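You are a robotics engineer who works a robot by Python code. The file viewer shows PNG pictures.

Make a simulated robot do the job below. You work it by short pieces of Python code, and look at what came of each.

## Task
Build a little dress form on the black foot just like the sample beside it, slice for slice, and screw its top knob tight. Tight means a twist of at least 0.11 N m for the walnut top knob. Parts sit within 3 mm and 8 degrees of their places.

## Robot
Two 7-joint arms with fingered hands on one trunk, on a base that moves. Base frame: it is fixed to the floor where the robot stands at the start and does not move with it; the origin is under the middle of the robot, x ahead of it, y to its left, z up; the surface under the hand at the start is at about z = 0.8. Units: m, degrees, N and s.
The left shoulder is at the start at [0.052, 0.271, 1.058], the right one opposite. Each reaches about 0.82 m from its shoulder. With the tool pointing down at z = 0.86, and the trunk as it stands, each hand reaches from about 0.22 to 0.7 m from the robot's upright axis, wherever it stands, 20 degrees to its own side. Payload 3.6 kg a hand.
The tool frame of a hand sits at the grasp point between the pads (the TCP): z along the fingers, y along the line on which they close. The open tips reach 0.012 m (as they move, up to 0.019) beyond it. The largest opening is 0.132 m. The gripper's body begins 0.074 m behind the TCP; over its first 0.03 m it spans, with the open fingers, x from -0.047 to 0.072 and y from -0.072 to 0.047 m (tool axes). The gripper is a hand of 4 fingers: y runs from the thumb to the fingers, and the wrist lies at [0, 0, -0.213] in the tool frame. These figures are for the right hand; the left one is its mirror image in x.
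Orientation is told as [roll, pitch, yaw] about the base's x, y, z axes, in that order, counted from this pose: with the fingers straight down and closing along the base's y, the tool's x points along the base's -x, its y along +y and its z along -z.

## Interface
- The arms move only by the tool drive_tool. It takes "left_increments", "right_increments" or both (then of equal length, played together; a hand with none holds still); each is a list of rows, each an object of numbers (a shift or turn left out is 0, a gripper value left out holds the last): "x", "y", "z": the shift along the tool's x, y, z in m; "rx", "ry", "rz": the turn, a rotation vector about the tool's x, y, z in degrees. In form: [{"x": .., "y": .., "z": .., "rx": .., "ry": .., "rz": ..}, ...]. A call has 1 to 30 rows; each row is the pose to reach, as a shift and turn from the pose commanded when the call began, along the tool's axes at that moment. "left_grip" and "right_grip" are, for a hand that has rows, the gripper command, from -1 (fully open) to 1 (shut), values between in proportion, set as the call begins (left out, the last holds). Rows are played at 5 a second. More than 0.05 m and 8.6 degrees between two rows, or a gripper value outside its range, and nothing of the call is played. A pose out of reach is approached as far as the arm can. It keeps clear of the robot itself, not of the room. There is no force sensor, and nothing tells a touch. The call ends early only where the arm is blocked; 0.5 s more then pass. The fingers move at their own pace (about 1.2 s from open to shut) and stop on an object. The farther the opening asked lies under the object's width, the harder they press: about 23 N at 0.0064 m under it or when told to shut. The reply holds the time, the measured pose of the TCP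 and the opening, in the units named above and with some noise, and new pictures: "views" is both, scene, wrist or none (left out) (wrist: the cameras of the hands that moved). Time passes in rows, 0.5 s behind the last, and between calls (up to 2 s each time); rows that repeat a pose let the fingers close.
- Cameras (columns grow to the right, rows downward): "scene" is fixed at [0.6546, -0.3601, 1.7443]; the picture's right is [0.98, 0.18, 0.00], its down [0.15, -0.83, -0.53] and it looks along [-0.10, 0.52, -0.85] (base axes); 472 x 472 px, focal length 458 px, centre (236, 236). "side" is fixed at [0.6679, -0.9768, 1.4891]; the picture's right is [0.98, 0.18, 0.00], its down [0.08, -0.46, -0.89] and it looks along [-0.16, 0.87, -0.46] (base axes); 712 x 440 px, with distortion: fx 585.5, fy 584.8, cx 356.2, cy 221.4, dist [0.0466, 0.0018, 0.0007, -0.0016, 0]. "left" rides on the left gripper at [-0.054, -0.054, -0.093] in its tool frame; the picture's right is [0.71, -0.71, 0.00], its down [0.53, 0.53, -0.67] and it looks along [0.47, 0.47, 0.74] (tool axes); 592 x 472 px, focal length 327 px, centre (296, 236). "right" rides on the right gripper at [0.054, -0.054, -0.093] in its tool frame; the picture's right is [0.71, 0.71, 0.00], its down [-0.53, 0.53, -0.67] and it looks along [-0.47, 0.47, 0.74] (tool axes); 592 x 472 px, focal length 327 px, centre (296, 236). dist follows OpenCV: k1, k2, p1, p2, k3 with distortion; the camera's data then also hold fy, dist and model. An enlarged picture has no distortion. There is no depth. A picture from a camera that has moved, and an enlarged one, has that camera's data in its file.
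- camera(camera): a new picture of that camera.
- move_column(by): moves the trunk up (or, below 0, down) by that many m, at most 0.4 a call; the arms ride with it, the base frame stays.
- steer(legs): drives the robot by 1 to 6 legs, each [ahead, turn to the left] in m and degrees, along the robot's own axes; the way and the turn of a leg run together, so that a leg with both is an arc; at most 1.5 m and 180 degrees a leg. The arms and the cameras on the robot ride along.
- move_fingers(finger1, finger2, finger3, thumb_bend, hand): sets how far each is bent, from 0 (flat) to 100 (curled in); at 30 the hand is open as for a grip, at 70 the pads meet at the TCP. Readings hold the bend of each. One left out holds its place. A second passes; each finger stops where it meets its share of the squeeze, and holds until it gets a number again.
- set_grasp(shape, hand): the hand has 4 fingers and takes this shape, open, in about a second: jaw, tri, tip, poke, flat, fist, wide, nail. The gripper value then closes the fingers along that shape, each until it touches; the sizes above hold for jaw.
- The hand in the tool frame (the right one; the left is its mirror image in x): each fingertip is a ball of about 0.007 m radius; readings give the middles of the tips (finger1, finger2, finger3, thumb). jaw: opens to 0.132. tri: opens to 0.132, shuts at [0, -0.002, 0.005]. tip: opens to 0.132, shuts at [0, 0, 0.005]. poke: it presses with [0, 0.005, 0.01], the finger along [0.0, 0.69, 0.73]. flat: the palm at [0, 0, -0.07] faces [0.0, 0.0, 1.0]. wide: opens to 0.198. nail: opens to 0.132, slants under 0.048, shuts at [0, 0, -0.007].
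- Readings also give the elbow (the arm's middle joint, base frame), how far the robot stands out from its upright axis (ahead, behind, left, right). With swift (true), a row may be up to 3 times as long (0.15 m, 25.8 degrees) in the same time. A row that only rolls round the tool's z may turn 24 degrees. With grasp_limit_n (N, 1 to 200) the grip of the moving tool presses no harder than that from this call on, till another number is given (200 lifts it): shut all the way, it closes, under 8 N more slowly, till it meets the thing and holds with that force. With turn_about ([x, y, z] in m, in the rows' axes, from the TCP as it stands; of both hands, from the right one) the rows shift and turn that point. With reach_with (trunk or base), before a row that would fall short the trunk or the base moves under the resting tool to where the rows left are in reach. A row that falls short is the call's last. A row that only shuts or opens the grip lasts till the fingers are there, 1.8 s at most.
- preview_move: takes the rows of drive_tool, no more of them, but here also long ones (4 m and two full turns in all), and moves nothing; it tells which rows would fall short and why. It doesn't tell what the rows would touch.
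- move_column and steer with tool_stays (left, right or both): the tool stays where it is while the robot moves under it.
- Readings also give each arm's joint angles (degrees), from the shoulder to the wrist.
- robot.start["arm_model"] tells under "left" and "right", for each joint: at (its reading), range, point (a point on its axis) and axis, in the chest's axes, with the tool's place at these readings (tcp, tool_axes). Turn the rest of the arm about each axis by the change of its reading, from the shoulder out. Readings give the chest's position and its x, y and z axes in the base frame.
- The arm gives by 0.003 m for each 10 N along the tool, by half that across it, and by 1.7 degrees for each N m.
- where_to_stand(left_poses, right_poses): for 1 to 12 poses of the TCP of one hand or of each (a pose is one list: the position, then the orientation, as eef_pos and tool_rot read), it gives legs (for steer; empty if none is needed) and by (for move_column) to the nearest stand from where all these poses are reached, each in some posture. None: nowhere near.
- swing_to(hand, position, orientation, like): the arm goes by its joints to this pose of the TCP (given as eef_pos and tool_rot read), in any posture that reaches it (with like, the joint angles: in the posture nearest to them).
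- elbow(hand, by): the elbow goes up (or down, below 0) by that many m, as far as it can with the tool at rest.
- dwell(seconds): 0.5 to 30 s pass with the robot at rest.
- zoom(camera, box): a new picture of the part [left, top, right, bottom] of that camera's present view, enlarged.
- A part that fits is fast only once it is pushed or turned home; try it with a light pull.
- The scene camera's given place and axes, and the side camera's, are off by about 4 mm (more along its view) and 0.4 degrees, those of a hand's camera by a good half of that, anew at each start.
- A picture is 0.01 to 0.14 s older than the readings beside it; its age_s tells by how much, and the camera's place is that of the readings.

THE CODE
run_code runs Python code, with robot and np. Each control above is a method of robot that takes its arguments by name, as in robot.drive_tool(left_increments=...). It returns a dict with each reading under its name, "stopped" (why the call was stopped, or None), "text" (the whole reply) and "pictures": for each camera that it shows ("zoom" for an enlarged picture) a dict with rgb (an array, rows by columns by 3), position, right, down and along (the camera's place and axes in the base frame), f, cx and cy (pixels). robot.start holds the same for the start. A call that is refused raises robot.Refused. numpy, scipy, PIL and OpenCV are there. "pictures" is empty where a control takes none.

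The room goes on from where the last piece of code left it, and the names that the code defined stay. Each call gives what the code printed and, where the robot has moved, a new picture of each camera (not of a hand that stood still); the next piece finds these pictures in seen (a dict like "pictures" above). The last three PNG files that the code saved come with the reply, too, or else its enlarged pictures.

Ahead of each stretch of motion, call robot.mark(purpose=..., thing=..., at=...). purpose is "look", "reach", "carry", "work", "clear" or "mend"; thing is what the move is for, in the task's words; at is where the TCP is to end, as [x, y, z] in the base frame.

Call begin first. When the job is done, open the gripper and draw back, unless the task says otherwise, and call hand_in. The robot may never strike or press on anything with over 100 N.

Request:
begin()

```text
The code runs in /workdir/runs/start0.
time_s: 0.0
left_eef_pos: [0.2946, 0.3691, 1.1345]
left_tool_rot: [0.0, 0.0, 0.0]
left_grip_width: 0.1318
left_shape: jaw
left_bend: [30.0, 30.0, 30.0, 30.0]
left_fingertips: [[-0.0729, 0.0002, 0.0048], [-0.0002, 0.0728, 0.0042], [0.0718, -0.0003, 0.0044], [0.0002, -0.0734, 0.0044]]
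left_joint angles: [154.9, 97.7, -104.6, 110.4, -47.4, 115.2, -42.6]
left_elbow: [0.1069, 0.5413, 1.2122]
right_eef_pos: [0.4189, 0.0139, 1.1475]
right_tool_rot: [0.0, 0.1, 0.0]
right_grip_width: 0.1318
right_shape: jaw
right_bend: [30.0, 30.0, 30.0, 30.0]
right_fingertips: [[0.0723, 0.0003, 0.0052], [-0.0002, 0.0719, 0.0039], [-0.0713, -0.0001, 0.0048], [-0.0006, -0.0731, 0.0041]]
right_joint angles: [128.8, 23.5, -63.1, 57.4, 115.0, -115.2, -18.4]
right_elbow: [0.3118, -0.219, 1.2282]
trunk travel left (down, up): [-0.3, 0.376]
robot x, y, heading: [0.0012, -0.0004, -0.2]
stands out: [0.499, 0.25, 0.615, 0.341]
chest position: [0.0218, -0.0, 1.0229]
chest axes: [[0.9954, 0.0, -0.0962], [0.0, 1.0, -0.0001], [0.0962, 0.0001, 0.9954]]
at 0 s; pictures: scene, right, left, side
```

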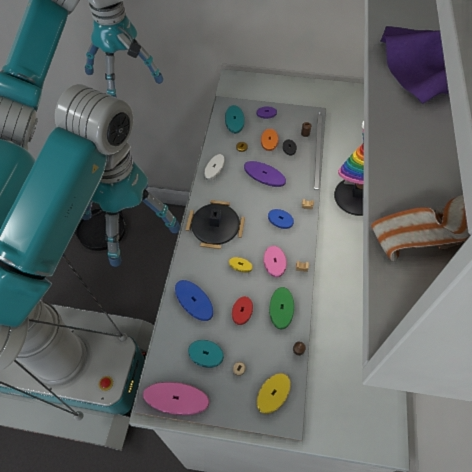

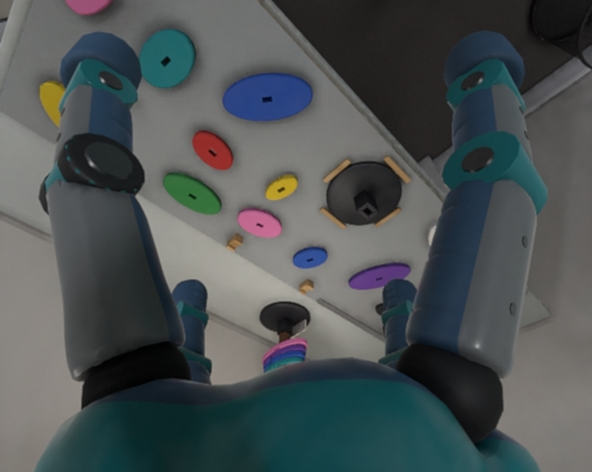

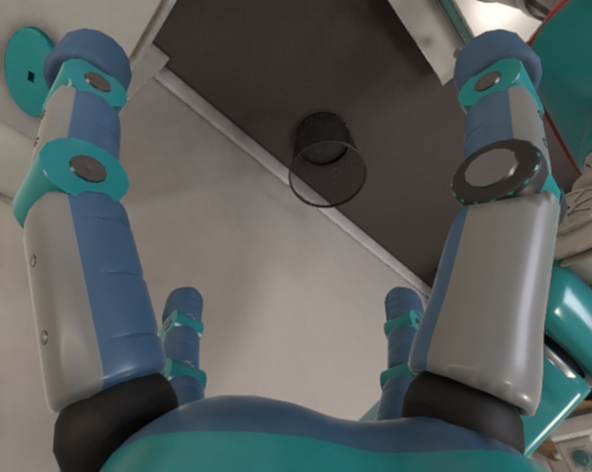

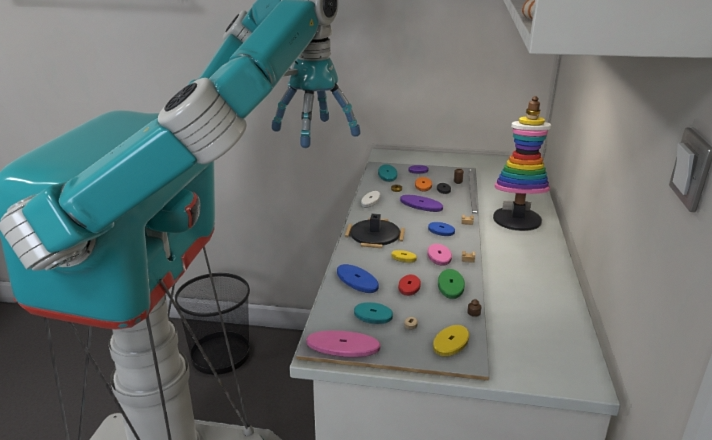

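```python
from PIL import Image
import cv2, json
print(robot.start.keys())
for k,v in robot.start['pictures'].items():
    print(k,{a:b for a,b in v.items() if a!='rgb'})
print(robot.start['arm_model'])
Z={}
def zoom(cam,box,name=None):
    r=robot.zoom(camera=cam,box=box)
    p=r['pictures']['zoom']
    if name:
        Z[name]=p
        Image.fromarray(p['rgb']).save(name+'.png')
    return p
p=zoom('side',[465,90,585,240],'s_sample'); print(p['rgb'].shape,{a:b for a,b in p.items() if a!='rgb'})
p=zoom('side',[485,90,565,170],'s_sample_top')
p=zoom('side',[485,140,565,220],'s_sample_bot')
```

```text
dict_keys(['stopped', 'text', 'time_s', 'left_eef_pos', 'left_tool_rot', 'left_grip_width', 'left_shape', 'left_bend', 'left_fingertips', 'left_joint angles', 'left_elbow', 'right_eef_pos', 'right_tool_rot', 'right_grip_width', 'right_shape', 'right_bend', 'right_fingertips', 'right_joint angles', 'right_elbow', 'trunk travel left (down, up)', 'robot x, y, heading', 'stands out', 'chest position', 'chest axes', 'pictures', 'arm_model'])
scene {'position': array([ 0.6546, -0.3601,  1.7443]), 'right': array([0.9839, 0.179 , 0.    ]), 'down': array([ 0.1515, -0.8329, -0.5323]), 'along': array([-0.0953,  0.5238, -0.8465]), 'f': 457.6, 'cx': 236.0, 'cy': 236.0, 'age_s': 0.1}
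right {'position': array([ 0.3649, -0.04  ,  1.241 ]), 'right': array([-7.075e-01,  7.067e-01, -4.000e-04]), 'down': array([0.5257, 0.5268, 0.6679]), 'along': array([ 0.4723,  0.4724, -0.7443]), 'f': 327.3, 'cx': 296.0, 'cy': 236.0, 'age_s': 0.073}
left {'position': array([0.3488, 0.3159, 1.2278]), 'right': array([-0.7074, -0.7068,  0.0018]), 'down': array([-0.5238,  0.526 ,  0.67  ]), 'along': array([-0.4745,  0.473 , -0.7424]), 'f': 327.3, 'cx': 296.0, 'cy': 236.0, 'age_s': 0.08}
side {'position': array([ 0.6679, -0.9768,  1.4891]), 'right': array([0.9844, 0.1762, 0.    ]), 'down': array([ 0.0817, -0.4565, -0.8859]), 'along': array([-0.1561,  0.8721, -0.4638]), 'f': 585.5, 'cx': 356.2, 'cy': 221.4, 'fy': 584.8, 'dist': array([ 0.0466,  0.0018,  0.0007, -0.0016,  0.    ]), 'model': 'radial', 'age_s': 0.075}
{'left': {'at': [154.88, 97.71, -104.58, 110.41, -47.39, 115.22, -42.61], 'range': [[-66.0, 170.0], [-23.0, 147.0], [-147.0, 147.0], [2.0, 144.0], [-164.0, 164.0], [-115.0, 115.0], [-172.0, 172.0]], 'point': [[0.019, 0.2145, 0.0014], [0.0276, 0.2712, 0.0381], [0.0341, 0.3553, 0.0787], [0.0677, 0.5405, 0.1932], [0.1285, 0.4999, 0.2565], [0.2398, 0.3695, 0.3511], [0.2451, 0.3695, 0.2963]], 'axis': [[0.0002, -0.9553, -0.2956], [-0.9057, -0.1255, 0.4049], [-0.0696, -0.8982, -0.434], [0.7713, 0.2275, -0.5945], [-0.5687, 0.6657, -0.4831], [0.7325, 0.6771, 0.0707], [-0.0962, 0.0002, 0.9954]], 'slides': [False, False, False, False, False, False, False], 'tcp': [0.2603, 0.3695, 0.1392], 'tool_axes': [[-0.9954, -0.0001, -0.0962], [0.0, 1.0, -0.0002], [0.0962, -0.0002, -0.9954]]}, 'right': {'at': [128.81, 23.51, -63.06, 57.38, 114.96, -115.22, -18.38], 'range': [[-66.0, 170.0], [-23.0, 147.0], [-147.0, 147.0], [2.0, 144.0], [-164.0, 164.0], [-115.0, 115.0], [-172.0, 172.0]], 'point':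 [[0.019, -0.2146, 0.0014], [0.0347, -0.273, 0.0327], [0.1071, -0.2656, 0.0915], [0.2701, -0.2201, 0.2326], [0.3147, -0.1543, 0.2876], [0.3622, 0.0139, 0.376], [0.3675, 0.0139, 0.3212]], 'axis': [[-0.0002, -0.9554, 0.2955], [0.6274, -0.2302, -0.7439], [0.774, 0.0789, 0.6283], [-0.5982, -0.2342, 0.7664], [0.2424, 0.8587, 0.4516], [0.9449, -0.3145, 0.0909], [0.0958, 0.0002, -0.9954]], 'slides': [False, False, False, False, False, False, False], 'tcp': [0.3826, 0.0139, 0.1641], 'tool_axes': [[-0.9954, -0.0008, -0.0958], [-0.0008, 1.0, 0.0001], [0.0958, 0.0002, -0.9954]]}}
(443, 712, 3) {'position': array([ 0.6679, -0.9768,  1.4891]), 'right': array([0.9844, 0.1762, 0.    ]), 'down': array([ 0.0817, -0.4565, -0.8859]), 'along': array([-0.1561,  0.8721, -0.4638]), 'f': 1730.4, 'cx': -140.8, 'cy': 387.7, 'age_s': 0.075}
at 0 s; pictures: s_sample.png, s_sample_top.png, s_sample_bot.png
```

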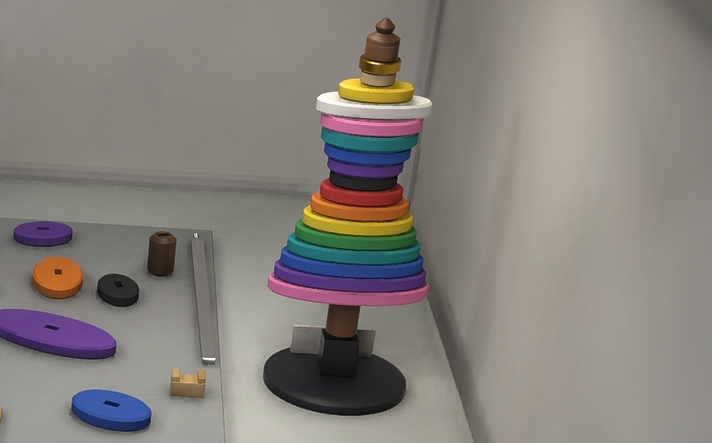

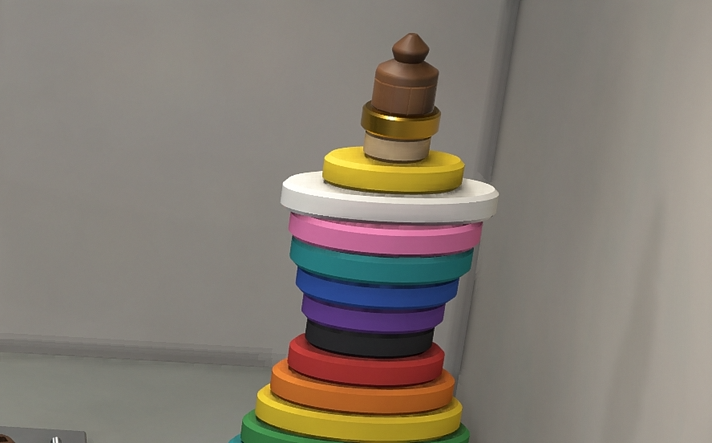

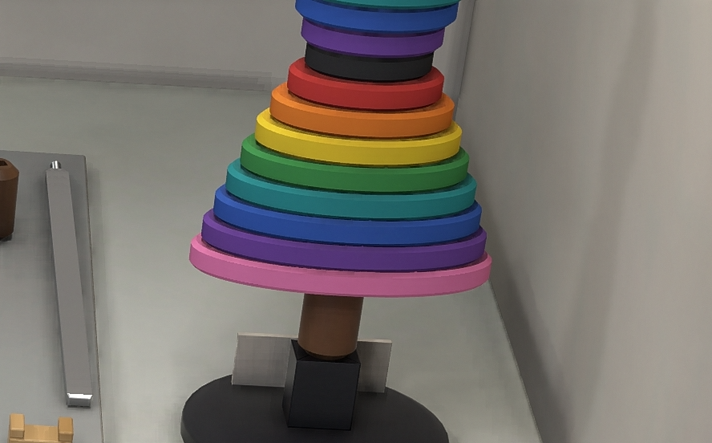

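```python
p=zoom('scene',[180,90,340,250],'c_far')
p=zoom('scene',[160,180,320,340],'c_mid')
p=zoom('scene',[135,280,315,460],'c_near')
```

```text
at 0 s; pictures: c_far.png, c_mid.png, c_near.png
```

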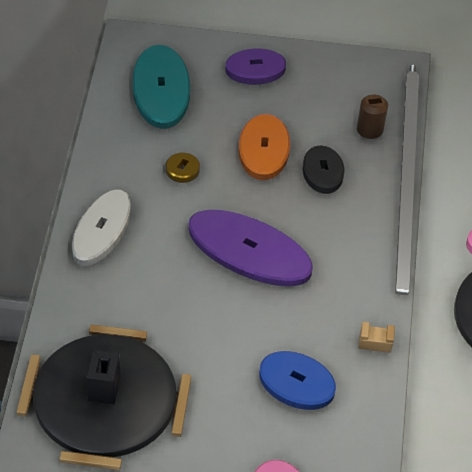

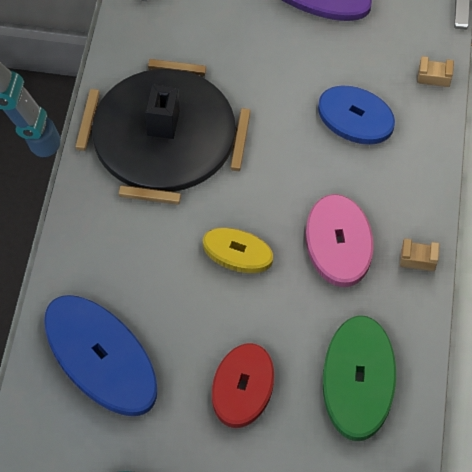

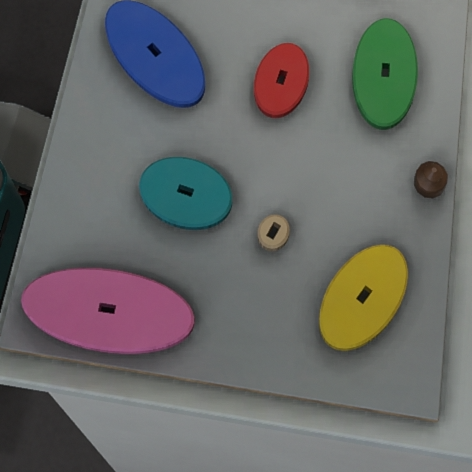

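```python
p=zoom('side',[345,150,495,240],'s_far')
p=zoom('side',[335,205,495,305],'s_mid')
p=zoom('side',[295,265,495,385],'s_near')
```

```text
at 0 s; pictures: s_far.png, s_mid.png, s_near.png
```

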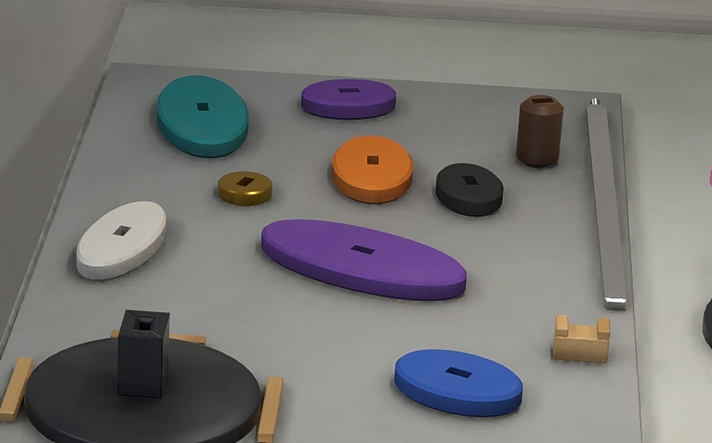

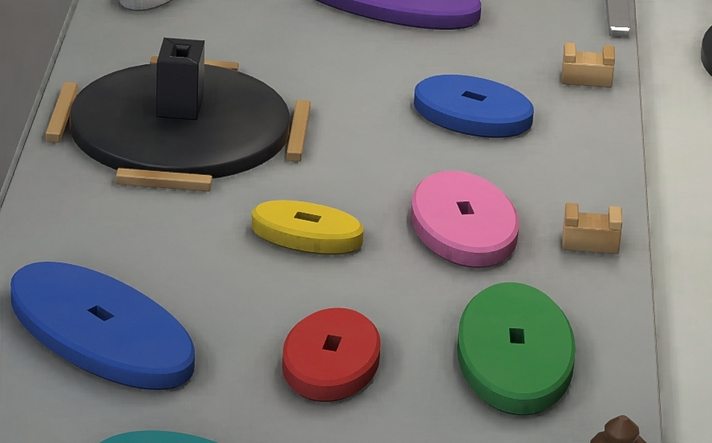

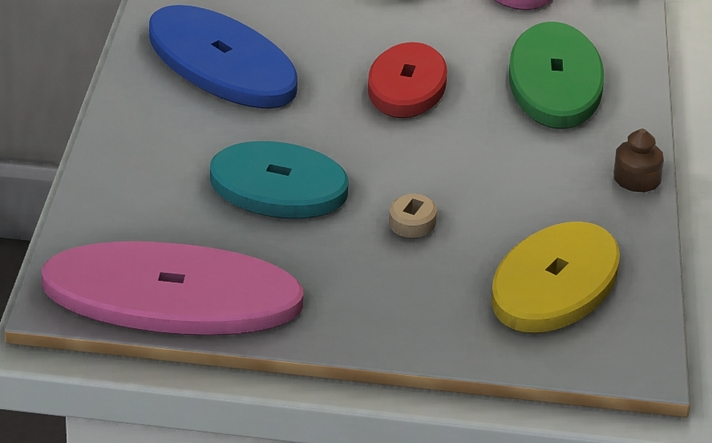

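```python
p=zoom('side',[345,200,415,255],'s_foot')
p=zoom('scene',[180,190,250,260],'c_foot')
p=zoom('side',[440,160,500,220],'s_rod')
```

```text
at 0 s; pictures: s_foot.png, c_foot.png, s_rod.png
```

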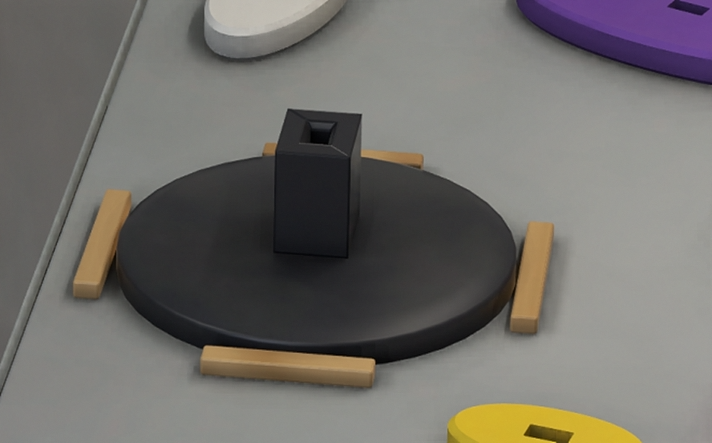

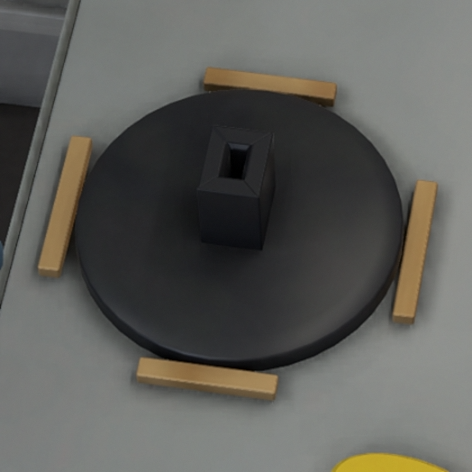

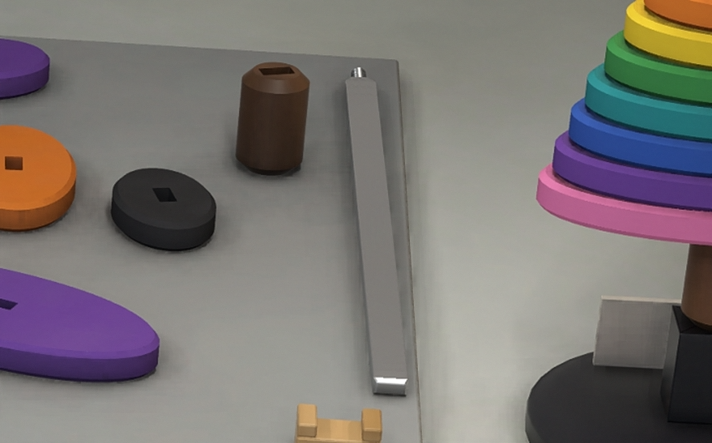

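```python
p=zoom('scene',[275,105,365,195],'c_rod')
p=zoom('right',[310,145,420,235],'r_foot')
p=zoom('right',[235,285,345,375],'r_sample')
```

```text
at 0 s; pictures: c_rod.png, r_foot.png, r_sample.png
```

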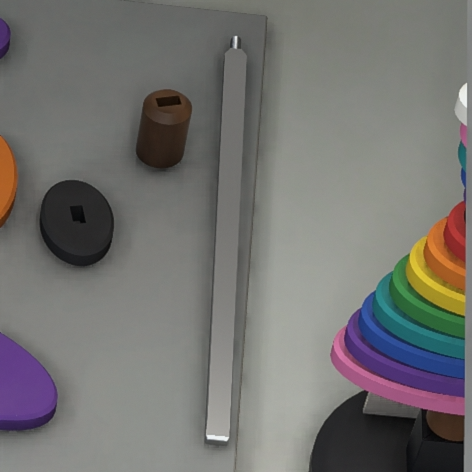

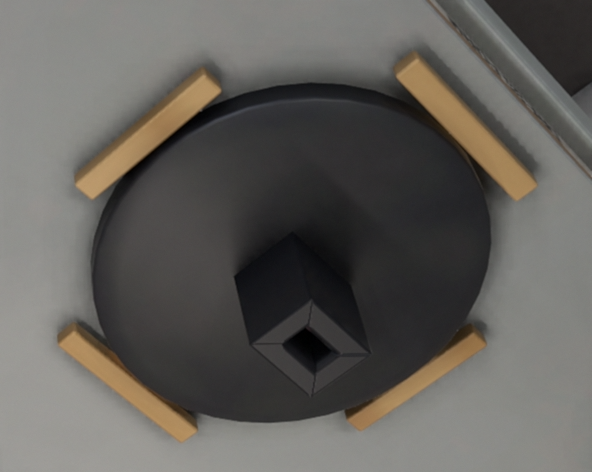

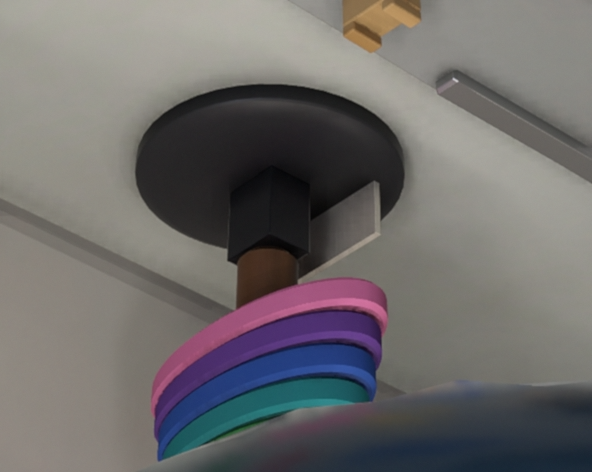

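```python
from scipy.spatial.transform import Rotation as Rot
from scipy.optimize import least_squares
np.set_printoptions(precision=4,suppress=True,linewidth=150)
def camR(p):
    R=np.array([p['right'],p['down'],p['along']],float)
    u,s,vt=np.linalg.svd(R); return u@vt
def ray(p,uv):
    d=np.array([(uv[0]-p['cx'])/p['f'],(uv[1]-p['cy'])/p.get('fy',p['f']),1.0])
    d=camR(p).T@d
    return np.array(p['position'],float),d/np.linalg.norm(d)
def proj(p,X):
    X=np.asarray(X,float)
    c=(X-np.array(p['position']))@camR(p).T
    return np.stack([p['cx']+p['f']*c[...,0]/c[...,2],p['cy']+p.get('fy',p['f'])*c[...,1]/c[...,2]],-1)
def tri(obs):
    A=np.zeros((3,3));b=np.zeros(3);rs=[]
    for p,uv in obs:
        o,d=ray(p,uv);M=np.eye(3)-np.outer(d,d);A+=M;b+=M@o;rs.append((o,d))
    X=np.linalg.solve(A,b)
    return X,[round(float(np.linalg.norm(np.cross(X-o,d))*1000),1) for o,d in rs]
def onz(p,uv,z):
    o,d=ray(p,uv);return o+d*(z-o[2])/d[2]
R0=robot.start['pictures']['right']
H={
'teal_L':[('c_far',(161,81)),('s_far',(203,106))],
'purple_S':[('c_far',(256,62)),('s_far',(349,90))],
'orange':[('c_far',(264,142)),('s_far',(373,160))],
'black':[('c_far',(324,165)),('s_far',(470,180))],
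'brass':[('c_far',(183,164)),('s_far',(245,181))],
'white':[('c_far',(102,223)),('s_far',(122,231))],
'purple_L':[('c_far',(250,243)),('s_far',(363,249)),('R0',(379,278))],
'blue_S':[('c_far',(297,376)),('s_far',(458,372)),('R0',(310,260))],
'spacer':[('c_far',(375,101)),('s_far',(542,100))],
'yellow_S':[('c_mid',(238,247)),('s_mid',(307,217)),('R0',(282,188))],
'pink_S':[('c_mid',(340,236)),('s_mid',(465,208)),('R0',(260,225))],
'blue_L':[('c_mid',(99,351)),('s_mid',(100,313)),('R0',(267,99))],
'red':[('c_mid',(243,382)),('s_mid',(332,343)),('R0',(212,153))],
'green':[('c_mid',(360,374)),('s_mid',(517,336)),('R0',(192,196))],
'teal_S':[('c_near',(185,190)),('s_near',(279,170)),('R0',(165,61))],
'neck':[('c_near',(273,231)),('s_near',(413,206))],
'yellow_L':[('c_near',(364,294)),('s_near',(557,266))],
'pink_L':[('c_near',(107,308)),('s_near',(171,277))],
'socket':[('c_foot',(238,162)),('s_foot',(320,132)),('r_foot',(311,346))],
'rod_end':[('c_rod',(218,436)),('s_rod',(390,379)),('r_sample',(447,84))],
'rod_tip':[('c_rod',(236,37)),('s_rod',(359,69))],
'knob':[('c_near',(431,174)),('s_near',(642,129))],
}
Z['R0']=R0
P0={}
for k,v in H.items():
    X,e=tri([(Z[n],uv) for n,uv in v]);P0[k]=X
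    print(k,X,e, tri([(Z[n],uv) for n,uv in v[:2]]))
```

```text
teal_L [0.4785 0.5944 0.8288] [1.6, 1.6] (array([0.4785, 0.5944, 0.8288]), [1.6, 1.6])
purple_S [0.5642 0.637  0.8283] [1.7, 1.7] (array([0.5642, 0.637 , 0.8283]), [1.7, 1.7])
orange [0.5867 0.5352 0.8268] [1.9, 1.9] (array([0.5867, 0.5352, 0.8268]), [1.9, 1.9])
black [0.6445 0.5168 0.8265] [1.5, 1.5] (array([0.6445, 0.5168, 0.8265]), [1.5, 1.5])
brass [0.5164 0.4965 0.8248] [1.0, 1.0] (array([0.5164, 0.4965, 0.8248]), [1.0, 1.0])
white [0.4578 0.4118 0.8271] [0.7, 0.7] (array([0.4578, 0.4118, 0.8271]), [0.7, 0.7])
purple_L [0.5912 0.4121 0.8272] [1.4, 1.2, 0.3] (array([0.5911, 0.4128, 0.8268]), [1.3, 1.3])
blue_S [0.65   0.2808 0.8262] [1.6, 1.2, 1.8] (array([0.6497, 0.2805, 0.8253]), [1.1, 1.1])
spacer [0.6819 0.5777 0.8544] [1.7, 1.7] (array([0.6819, 0.5777, 0.8544]), [1.7, 1.7])
yellow_S [0.5752 0.1392 0.8238] [1.5, 0.2, 1.4] (array([0.5753, 0.1367, 0.8253]), [0.2, 0.2])
pink_S [0.6525 0.1626 0.8244] [1.7, 0.8, 2.2] (array([0.6521, 0.1611, 0.8244]), [0.6, 0.6])
blue_L [0.4901 0.0343 0.825 ] [2.2, 1.5, 3.6] (array([0.4892, 0.032 , 0.8254]), [0.1, 0.1])
red [0.5993 0.0292 0.8246] [2.2, 1.3, 3.4] (array([0.5984, 0.0272, 0.8246]), [0.3, 0.3])
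green [0.6825 0.0507 0.8238] [1.8, 0.8, 2.4] (array([0.6819, 0.0491, 0.824 ]), [0.5, 0.5])
teal_S [ 0.5414 -0.0772  0.8239] [2.2, 1.6, 3.7] (array([ 0.5402, -0.0791,  0.8243]), [0.1, 0.1])
neck [ 0.6134 -0.0985  0.8248] [0.0, 0.0] (array([ 0.6134, -0.0985,  0.8248]), [0.0, 0.0])
yellow_L [ 0.6886 -0.1321  0.823 ] [0.1, 0.1] (array([ 0.6886, -0.1321,  0.823 ]), [0.1, 0.1])
pink_L [ 0.5018 -0.1767  0.8248] [0.6, 0.6] (array([ 0.5018, -0.1767,  0.8248]), [0.6, 0.6])
socket [0.4966 0.2392 0.8605] [1.0, 0.5, 1.4] (array([0.4965, 0.238 , 0.8606]), [0.2, 0.2])
rod_end [0.7286 0.3918 0.8188] [1.3, 1.2, 0.4] (array([0.7285, 0.3921, 0.8183]), [1.2, 1.2])
rod_tip [0.7151 0.6698 0.8196] [2.2, 2.2] (array([0.7151, 0.6698, 0.8196]), [2.2, 2.2])
knob [ 0.7271 -0.04    0.8469] [1.2, 1.2] (array([ 0.7271, -0.04  ,  0.8469]), [1.2, 1.2])
at 0 s; pictures: none, as the robot has not moved
```

```python
C0=robot.start['pictures']
def zoom_at(cam,X,half,name=None,base=None,save=False):
    p=base or C0[cam]
    u,v=proj(p,X)
    h,w=p['rgb'].shape[:2]
    hw=half*w/min(h,w); hh=half*h/min(h,w)
    u=min(max(u,hw),w-hw); v=min(max(v,hh),h-hh)
    r=robot.zoom(camera=cam,box=[float(u-hw),float(v-hh),float(u+hw),float(v+hh)])
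    q=r['pictures']['zoom']
    if name:
        Z[name]=q
        if save: Image.fromarray(q['rgb']).save(name+'.png')
    return q
SL=['pink_L','purple_L','blue_L','teal_L','green','yellow_L','orange','red','black','purple_S','blue_S','teal_S','pink_S','white','yellow_S','neck','brass']
for k in SL+['spacer','knob','socket']:
    zoom_at('scene',P0[k],39,'c_'+k)
    zoom_at('side',P0[k],36,'s_'+k)
for k in ['purple_L','blue_S','yellow_S','pink_S','blue_L','red','green','teal_S','socket']:
    zoom_at('right',P0[k],45,'r_'+k)
def mosaic(ims,cols,name,scale=1):
    h=max(i.shape[0] for i in ims);w=max(i.shape[1] for i in ims)
    rows=(len(ims)+cols-1)//cols
    M=np.zeros((rows*h,cols*w,3),np.uint8)
    for n,i in enumerate(ims):
        M[(n//cols)*h:(n//cols)*h+i.shape[0],(n%cols)*w:(n%cols)*w+i.shape[1]]=i
    if scale!=1: M=cv2.resize(M,None,fx=scale,fy=scale,interpolation=cv2.INTER_AREA if scale<1 else cv2.INTER_CUBIC)
    Image.fromarray(M).save(name)
mosaic([Z['c_'+k]['rgb'] for k in SL[:9]],3,'m1.png')
mosaic([Z['c_'+k]['rgb'] for k in SL[9:]+['spacer']],3,'m2.png')
mosaic([Z['r_'+k]['rgb'] for k in ['purple_L','blue_S','yellow_S','pink_S','blue_L','red','green','teal_S','socket']],3,'m3.png',0.8)
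```

```text
at 0 s; pictures: m1.png, m2.png, m3.png
```

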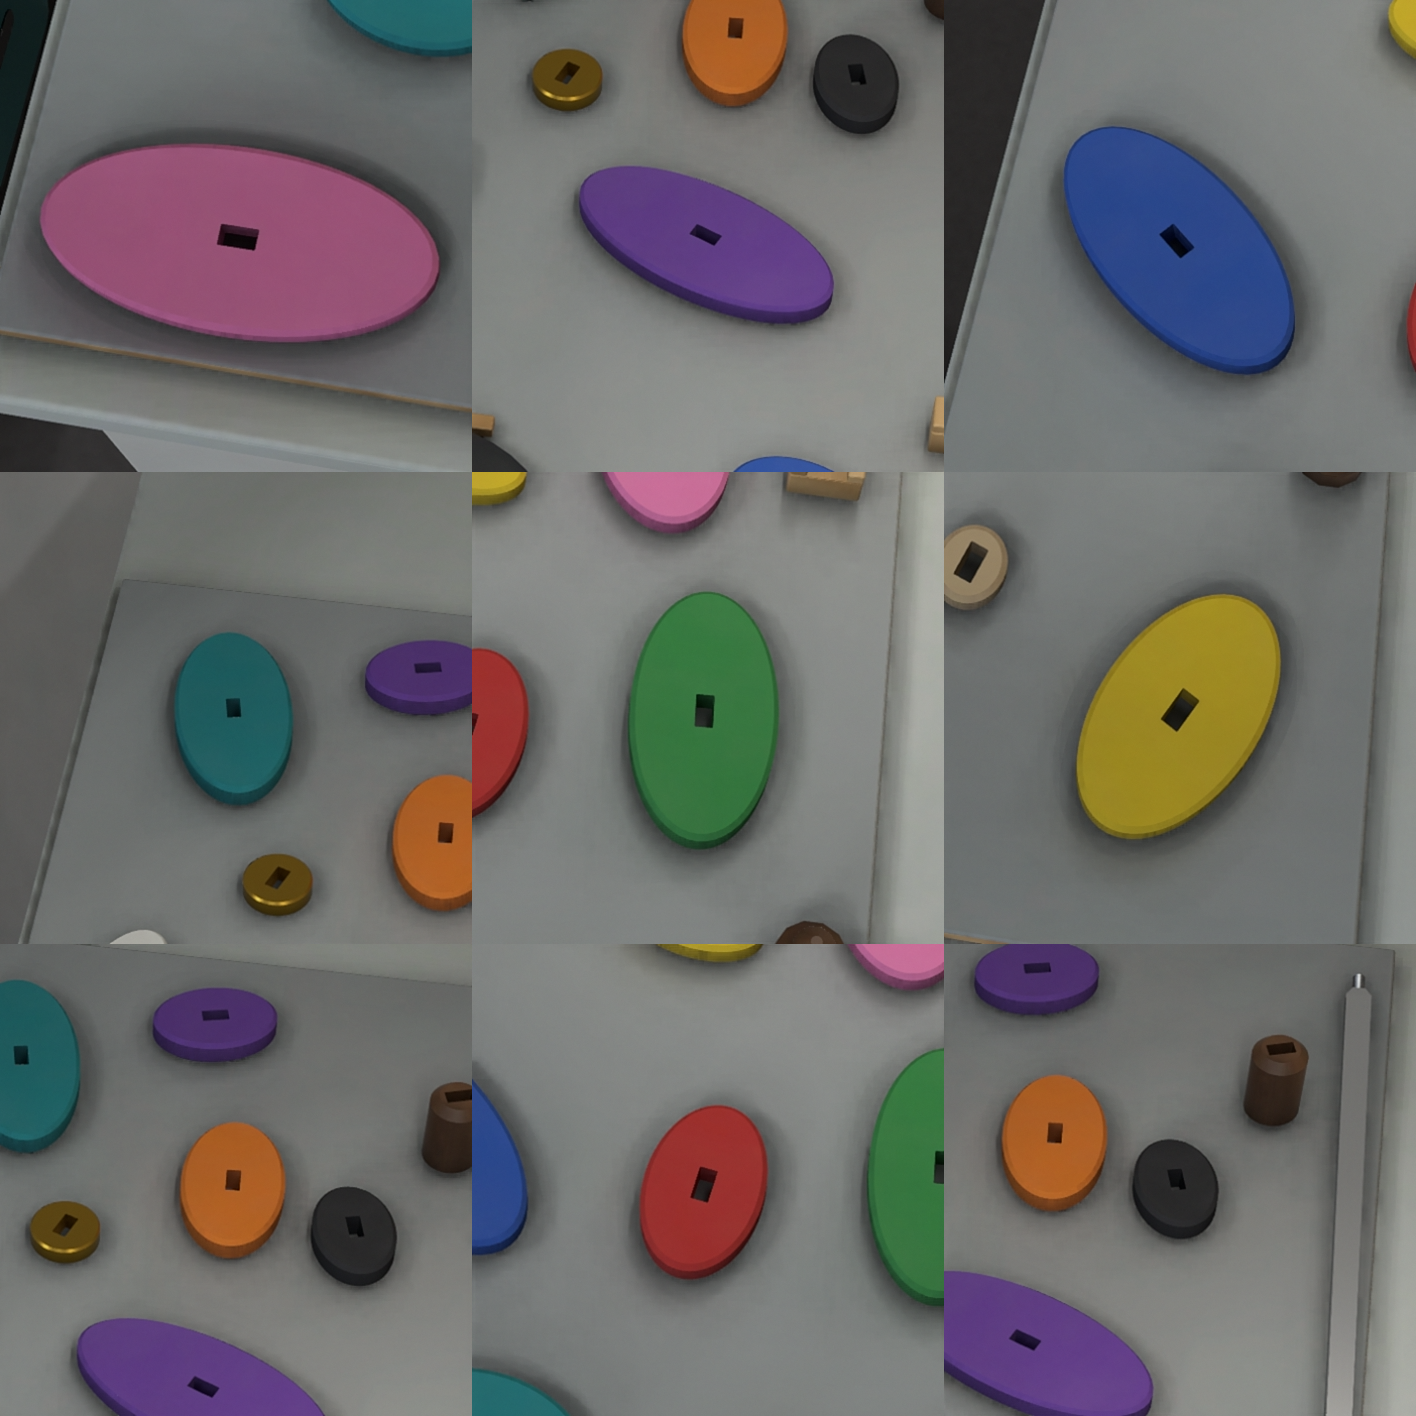

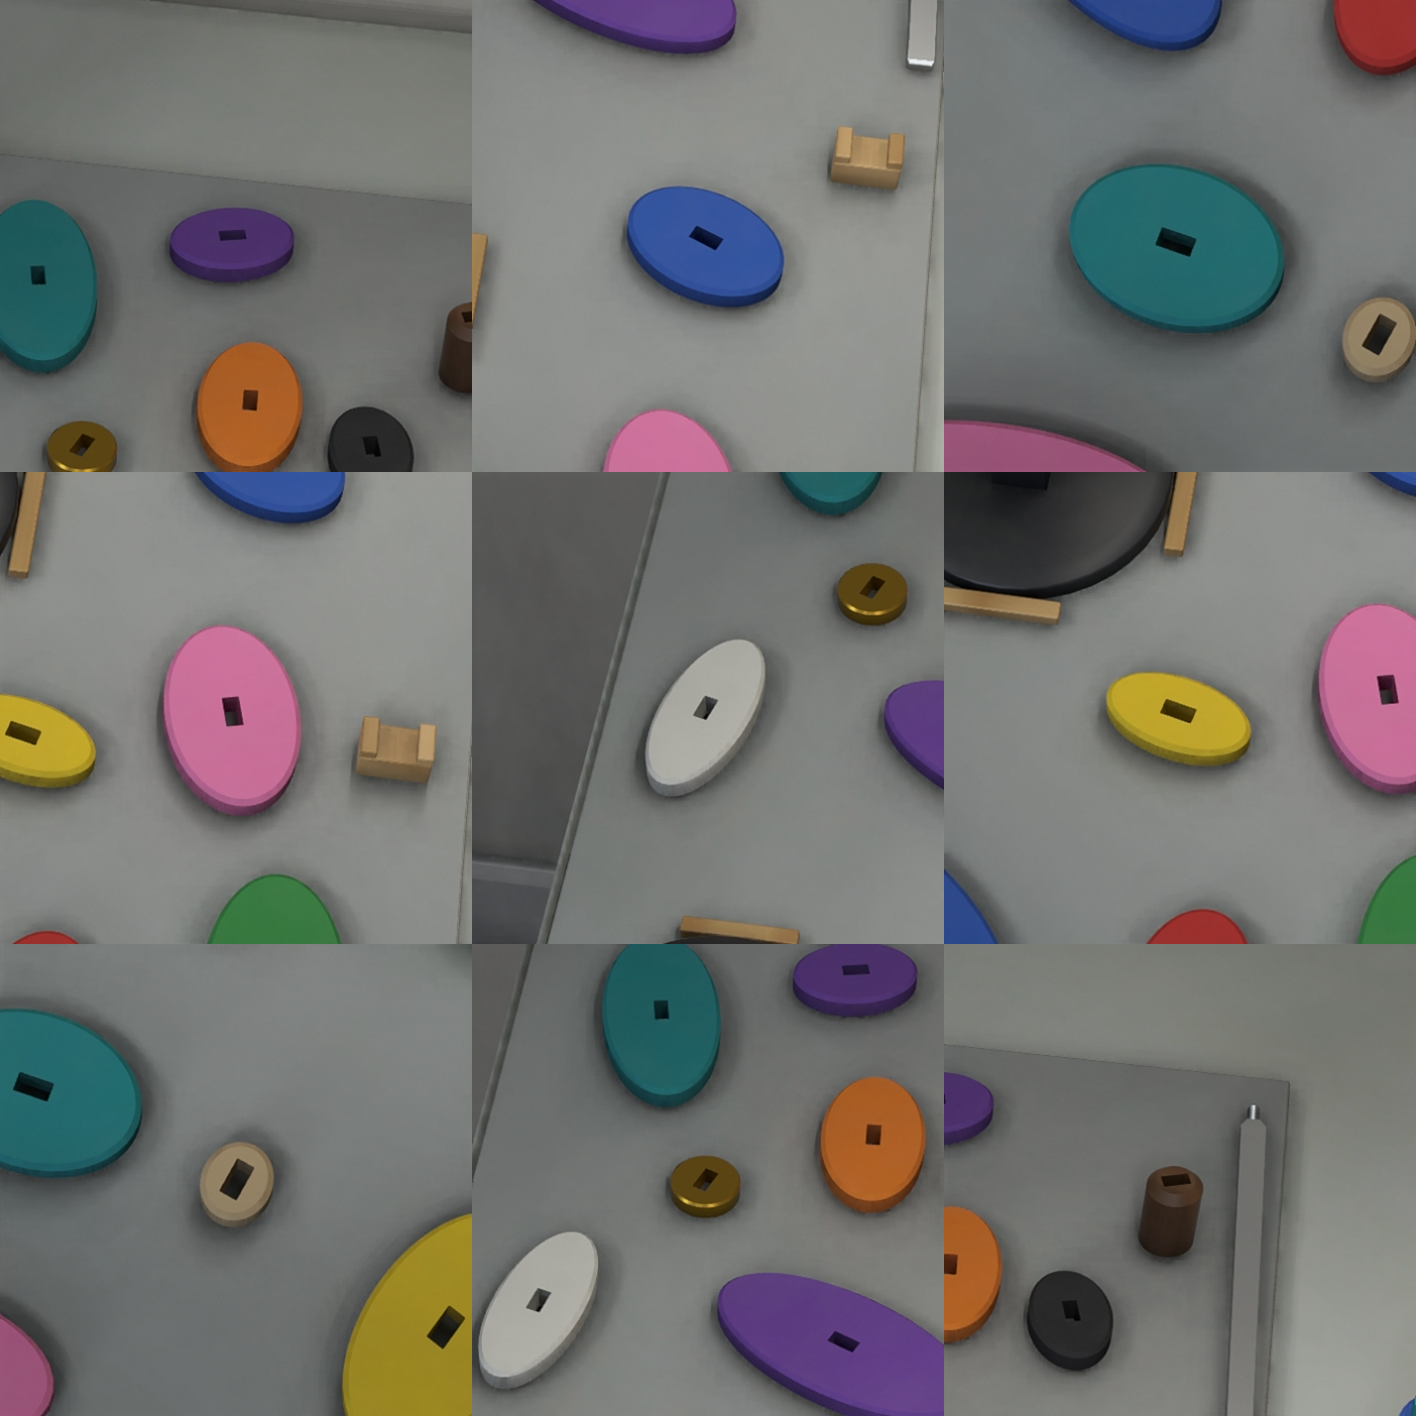

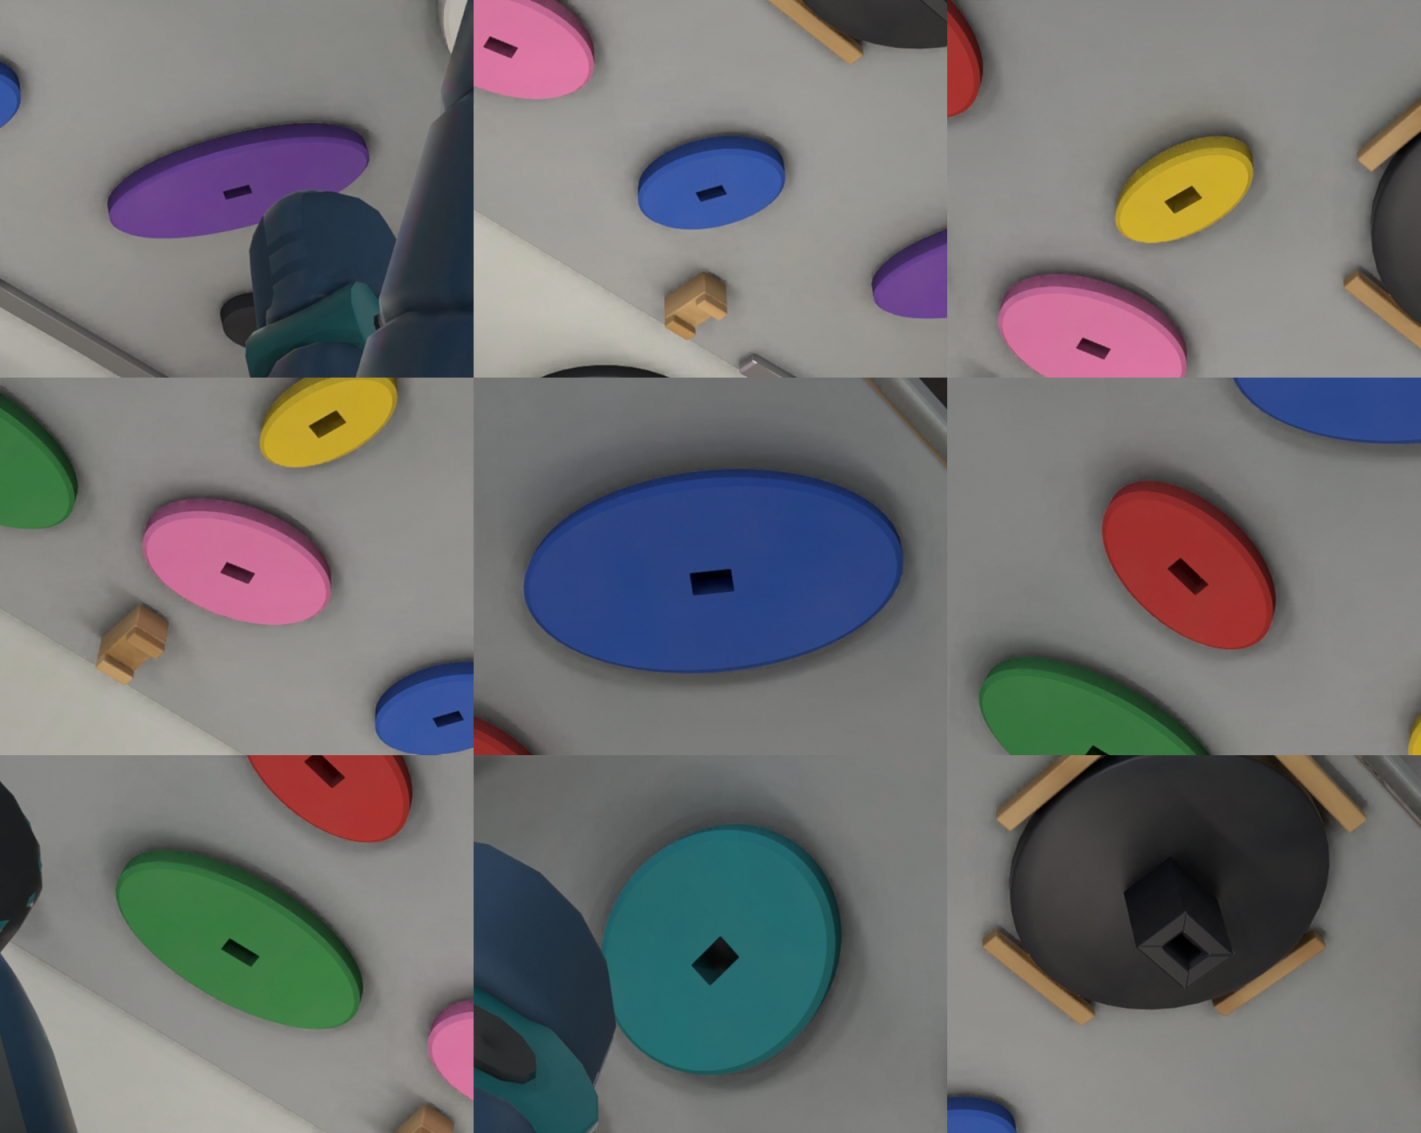

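```python
from scipy.ndimage import map_coordinates, gaussian_filter
from scipy import ndimage as ndi
def img_f(p,s=0.8):
    if '_f' not in p:
        p['_f']=gaussian_filter(p['rgb'].astype(np.float32),(s,s,0))
    return p['_f']
def samp(p,uv):
    I=img_f(p); uv=np.asarray(uv)
    return np.stack([map_coordinates(I[...,c],[uv[...,1]-0.5,uv[...,0]-0.5],order=1,mode='nearest') for c in range(3)],-1)
def chroma(c):
    c=c+8.0
    return c/c.sum(-1,keepdims=True)
def seg_init(k,cam,z):
    p=Z[cam+'_'+k]; I=img_f(p)
    ang=np.linspace(0,2*np.pi,40)
    ring=P0[k]+0.0095*np.stack([np.cos(ang),np.sin(ang),0*ang],-1)
    col=np.median(samp(p,proj(p,ring)),0)
    m=(np.linalg.norm(I-col,axis=-1)<max(12,0.13*np.linalg.norm(col)))
    if k=='white': m=(np.linalg.norm(I-col,axis=-1)<25)
    m=ndi.binary_opening(m,iterations=1)
    lab,n=ndi.label(m)
    uv=proj(p,ring).astype(int)
    l=np.bincount(lab[uv[:,1],uv[:,0]],minlength=2)[1:].argmax()+1
    m0=lab==l; m=ndi.binary_fill_holes(m0)
    vv,uu=np.nonzero(m)
    cs=max(cv2.findContours(m.astype(np.uint8),cv2.RETR_EXTERNAL,cv2.CHAIN_APPROX_NONE)[0],key=len)[:,0]+0.5
    W=np.array([onz(p,q,z)[:2] for q in cs])
    (cx,cy),(w,h),an=cv2.fitEllipse((W*1000).astype(np.float32))
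    hole=ndi.binary_opening(m&~m0,iterations=2)
    lab,n=ndi.label(hole); l=np.bincount(lab.ravel())[1:].argmax()+1
    vv,uu=np.nonzero(lab==l)
    Wh=np.array([onz(p,(a+.5,b+.5),z)[:2] for a,b in zip(uu,vv)])*1000
    ev,evec=np.linalg.eigh(np.cov(Wh.T))
    return dict(c=np.array([cx,cy]),a=h/2,b=w/2,ang=(an+90)%180,hc=Wh.mean(0),hs=np.sqrt(12*ev),hang=np.degrees(np.arctan2(evec[1,1],evec[0,1]))%180,col=col)
INI={}
for k in SL:
    try:
        d=seg_init(k,'c',P0[k][2]);INI[k]=d
        print(k,d['c'].round(1),round(d['a'],1),round(d['b'],1),round(d['ang'],1),'hole',(d['hc']-d['c']).round(1),d['hs'].round(1),round(d['hang'],1),d['col'].round())
    except Exception as e: print(k,e)
```

```text
pink_L [ 502.6 -178. ] 64.2 28.0 1.7 hole [-0.1  1. ] [ 7. 13.] 1.5 [150.  81. 116.]
purple_L [590.6 410.7] 59.6 27.9 157.4 hole [-0.6  1.8] [ 7.1 13. ] 157.9 [ 95.  62. 132.]
blue_L [489.5  31.1] 55.8 27.3 140.5 hole [0.  1.1] [ 7.1 13. ] 141.3 [ 44.  71. 137.]
teal_L [477.6 591.6] 52.4 26.3 103.4 hole [-0.3  2.4] [ 7.  12.9] 104.0 [30. 91. 93.]
green [681.1  49. ] 47.0 25.1 93.7 hole [0.3 0.2] [ 7.  12.8] 95.1 [ 56. 118.  64.]
yellow_L [ 688.2 -133.3] 43.1 24.5 62.7 hole [0.5 0.6] [ 7.1 13. ] 61.6 [155. 135.  34.]
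orange [585.7 532.7] 37.7 22.1 94.4 hole [-0.1  2.3] [ 7.1 12.9] 94.7 [172.  95.  37.]
red [598.   26.7] 31.7 19.9 82.3 hole [0.3 0.6] [ 7.1 13. ] 83.9 [153.  49.  47.]
black [643.1 514.4] 26.2 17.6 104.5 hole [-0.1  2.9] [ 6.8 11.8] 112.0 [41. 41. 41.]
purple_S [562.7 634.9] 28.4 20.4 16.1 hole [-0.2  2.3] [ 7.  12.7] 14.9 [ 75.  48. 105.]
blue_S [649.2 278.2] 32.2 22.9 157.3 hole [0.2 1.5] [ 7.1 13. ] 156.7 [ 54.  85. 158.]
teal_S [540.2 -80.4] 36.1 25.8 171.6 hole [0.4 1. ] [ 7. 13.] 171.2 [ 36. 106. 109.]
pink_S [651.1 160.4] 37.8 24.4 104.9 hole [0.4 0.4] [ 7.1 12.9] 106.2 [201. 112. 153.]
white [457.3 410.1] 42.9 18.6 77.6 hole [-0.6  1.8] [ 7.2 13. ] 77.1 [171. 170. 163.]
yellow_S [575.  136.8] 27.4 15.0 168.7 hole [-0.2  1. ] [ 7.  12.8] 168.4 [192. 165.  43.]
neck [613.3 -99.1] 12.8 10.6 76.3 hole [0.5 0.8] [ 7.  12.8] 71.1 [146. 129. 100.]
brass [515.5 495.8] 15.3 13.8 176.8 hole [-0.2  0.5] [ 7.  12.8] 72.2 [90. 68. 19.]
at 0 s; pictures: none, as the robot has not moved
```

```python
def corr(p,d):
    # d: 3 shift (m, base), 3 rotvec (rad, base)
    q={k:v for k,v in p.items()}
    R=camR(p)@Rot.from_rotvec(d[3:6]).as_matrix().T
    q['position']=np.array(p['position'])+d[:3];q['right'],q['down'],q['along']=R
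    return q
def find_edge(p,uv,n,rng,pol=None):
    s=np.arange(-rng,rng+.01,0.25)
    pts=uv[:,None,:]+s[None,:,None]*n[:,None,:]
    c=samp(p,pts)
    g=np.gradient(c,axis=1)*4
    if pol is None: m=np.linalg.norm(g,axis=-1)
    else: m=pol(c,g)
    m=m*np.exp(-0.5*(s/(1.3*rng))**2)[None]
    i=m[:,2:-2].argmax(1)+2
    r=np.arange(len(uv))
    a,b,cc=m[r,i-1],m[r,i],m[r,i+1]
    off=np.clip(0.5*(a-cc)/np.minimum(a-2*b+cc,-1e-6),-1,1)
    return uv+n*(s[i]+off*0.25)[:,None],b
def chroma_pol(c,g):
    ch=chroma(c); return np.linalg.norm(np.gradient(ch,axis=1)*4,axis=-1)*300
TH=np.linspace(0,2*np.pi,240,endpoint=False)
def slice_pts(x,y,zt,yaw,a,b,t,ch=0.0015):
    c,s=np.cos(yaw),np.sin(yaw);out=[]
    for da,z in ((ch,zt),(0,zt-ch),(0,zt-t+ch),(ch,zt-t)):
        u=(a-da)*np.cos(TH);v=(b-da)*np.sin(TH)
        out.append(np.stack([x+c*u-s*v,y+s*u+c*v,np.full_like(u,z)],-1))
    return np.concatenate(out)
def hole_pts(x,y,zt,yaw,hl=0.0065,hw=0.0035):
    c,s=np.cos(yaw),np.sin(yaw)
    L=[];T=[]
    for f in (-.6,-.3,0,.3,.6):
        L+= [(f*hl,hw),(f*hl,-hw)];T+=[(1,0),(-1,0)]
    for f in (-.4,0,.4):
        L+= [(hl,f*hw),(-hl,f*hw)];T+=[(0,-1),(0,1)]
    L=np.array(L);T=np.array(T,float)
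    M=np.array([[c,s],[-s,c]])
    return np.c_[L@M+[x,y],np.full(len(L),zt)],np.c_[T@M,np.zeros(len(L))]
ND=np.stack([np.cos(np.linspace(0,2*np.pi,48,endpoint=False)),np.sin(np.linspace(0,2*np.pi,48,endpoint=False))],-1)
def inimg(p,uv,m=4):
    h,w=p['rgb'].shape[:2]
    return (uv[:,0]>m)&(uv[:,0]<w-m)&(uv[:,1]>m)&(uv[:,1]<h-m)
def tang_n(p,X,T):
    uv=proj(p,X);d=proj(p,X+1e-4*T)-uv;d/=np.linalg.norm(d,axis=1)[:,None]
    return uv,np.stack([d[:,1],-d[:,0]],-1)
views=[(k,c) for k in SL for c in 'csr' if c+'_'+k in Z]
for k,c in views: img_f(Z[c+'_'+k])
CAM={'c':0,'s':1,'r':2}
def unpack(x):
    cams=x[:18].reshape(3,6);zb,t,tb=x[18:21];S=x[21:].reshape(-1,6)
    return cams,zb,t,tb,S
x=np.r_[np.zeros(18),0.813,0.012,0.010,np.concatenate([[P0[k][0],P0[k][1],np.radians(INI[k]['hang']),INI[k]['a']/1000,INI[k]['b']/1000,0] for k in SL])]
# first: cameras from the hole centres
def hole_c(k,c):
    p=Z[c+'_'+k];I=img_f(p).sum(-1);u,v=proj(p,P0[k]).astype(int)
    ang=np.linspace(0,2*np.pi,40);ring=P0[k]+0.011*np.stack([np.cos(ang),np.sin(ang),0*ang],-1)
    top=np.median(samp(p,proj(p,ring)),0)
    d=np.linalg.norm(img_f(p)-top,axis=-1)>0.17*np.linalg.norm(top)
    lab,n=ndi.label(d);best=None
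    for l in range(1,n+1):
        vv,uu=np.nonzero(lab==l)
        if 40<len(uu)<3000:
            e=np.hypot(uu.mean()-u,vv.mean()-v)
            if best is None or e<best[0]: best=(e,np.array([uu.mean()+.5,vv.mean()+.5]))
    return best[1] if best and best[0]<22 else None
HC={(k,c):hole_c(k,c) for k,c in views}
print([kc for kc in HC if HC[kc] is None])
def prior(cams): return np.r_[(cams[:2,:3]/0.004).ravel(),(cams[:2,3:]/np.radians(0.3)).ravel(),cams[2,:3]/0.002,cams[2,3:]/np.radians(0.2)]
def res0(x):
    cams,zb,t,tb,S=unpack(x);r=[prior(cams)]
    for (k,c),uv in HC.items():
        if uv is None: continue
        s=S[SL.index(k)];q=corr(Z[c+'_'+k],cams[CAM[c]])
        r.append((proj(q,[s[0],s[1],zb+(tb if k=='brass' else t)])-uv)/0.7)
    r.append([(t-0.012)*1e4]);r.append((S[:,2:]-x0[21:].reshape(-1,6)[:,2:]).ravel()*1e3)
    return np.concatenate(r)
x0=x.copy();o=least_squares(res0,x,loss='soft_l1',x_scale=1e-3);x=o.x
print(unpack(x)[:4],np.abs(o.fun).max(),o.fun.std())
```

```text
[]
(array([[ 0.0027,  0.0005,  0.0014,  0.002 , -0.0009, -0.0044],
       [ 0.0031,  0.0014, -0.0034,  0.0006, -0.003 ,  0.0004],
       [-0.0014, -0.0005,  0.0003,  0.0016,  0.0009, -0.0015]]), np.float64(0.806943523328807), np.float64(0.012), np.float64(0.009089726140433928)) 0.8486467072331186 0.18862358317451305
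at 0 s; pictures: none, as the robot has not moved
```

```python
def collect(x,rng):
    cams,zb,t,tb,S=unpack(x);E={}
    for k,c in views:
        s=S[SL.index(k)];tt=(tb if k=='brass' else t);p=Z[c+'_'+k];q=corr(p,cams[CAM[c]])
        X=slice_pts(s[0],s[1],zb+tt,s[2],s[3],s[4],tt);uv=proj(q,X);idx=(uv@ND.T).argmax(0)
        pol=None if k in('white','black','neck') else chroma_pol
        e,w=find_edge(p,uv[idx],ND,rng,pol);ok=inimg(p,uv[idx],rng+2)
        Xh,Th=hole_pts(s[0],s[1],zb+tt,s[2]+s[5]);uh,nh=tang_n(q,Xh,Th)
        eh,wh=find_edge(p,uh,nh,min(rng,2.5))
        if (k,c) in (('purple_L','r'),('teal_S','r')): ok&=np.linalg.norm(e-uv[idx],axis=1)<2
        E[k,c]=(idx[ok],e[ok],ND[ok],eh,nh)
    return E
def res1(x,E):
    cams,zb,t,tb,S=unpack(x);r=[prior(cams)]
    for (k,c),(idx,e,n,eh,nh) in E.items():
        s=S[SL.index(k)];tt=(tb if k=='brass' else t);q=corr(Z[c+'_'+k],cams[CAM[c]])
        X=slice_pts(s[0],s[1],zb+tt,s[2],s[3],s[4],tt)[idx]
        r.append(((proj(q,X)-e)*n).sum(1)/1.0)
        Xh,_=hole_pts(s[0],s[1],zb+tt,s[2]+s[5])
        r.append(((proj(q,Xh)-eh)*nh).sum(1)/0.7)
    r.append(S[:,5]*np.array([1000 if k=='brass' else 5 for k in SL]))
    return np.concatenate(r)
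import time
t0=time.time()
for rng in (7,4,2.5):
    E=collect(x,rng);o=least_squares(res1,x,args=(E,),loss='soft_l1',x_scale=1e-3,max_nfev=8);x=o.x
    print(rng,o.fun.std(),time.time()-t0)
cams,zb,t,tb,S=unpack(x);print(cams,zb,t,tb)
for k,s in zip(SL,S): print(k,(s[:2]*1000).round(1),round(np.degrees(s[2]),1),(s[3:5]*1000).round(1),round(np.degrees(s[5]),1))
XB=x.copy()
```

```text
7 0.8981991957988652 17.019524335861206
4 0.557766505407786 39.52387356758118
2.5 0.44277776975889566 56.41276931762695
[[ 0.009  -0.0066  0.0162  0.0035 -0.0013 -0.0046]
 [ 0.0101 -0.0263  0.0026  0.0011 -0.0032  0.0004]
 [-0.0052  0.004  -0.0023  0.0034  0.0004 -0.0006]] 0.7897610286162858 0.012155926533669315 0.009323674382858775
pink_L [ 507.  -171.6] 1.6 [67.9 30.2] 0.2
purple_L [600.8 446.7] 158.0 [63.3 29.3] -0.8
blue_L [494.4  46.9] 140.8 [59.3 29.1] 0.2
teal_L [483.  639.9] 103.3 [54.8 28.5] 0.5
green [694.8  63.5] 94.1 [50.  27.4] 0.2
yellow_L [ 701.4 -126.6] 61.7 [45.4 26.8] 0.2
orange [596.8 575.2] 94.6 [39.7 24.4] 0.6
red [607.9  41.2] 82.9 [33.6 22.3] 0.1
black [656.9 555.6] 107.0 [27.4 19.4] -1.8
purple_S [573.  684.6] 14.7 [30.4 20.9] 0.2
blue_S [662.4 306.3] 158.0 [34.5 24.1] -0.4
teal_S [547.3 -70.2] 171.4 [38.7 27.7] -0.3
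pink_S [664.1 180.6] 105.7 [41.  26.8] 0.5
white [461.  446.4] 76.1 [45.7 20.3] -0.4
yellow_S [583.9 156.4] 168.9 [29.6 16.4] -0.4
neck [623.4 -90. ] 51.6 [13.3 12.5] 20.2
brass [522.8 535.4] 70.2 [16.3 16.1] -0.0
at 0 s; pictures: none, as the robot has not moved
```

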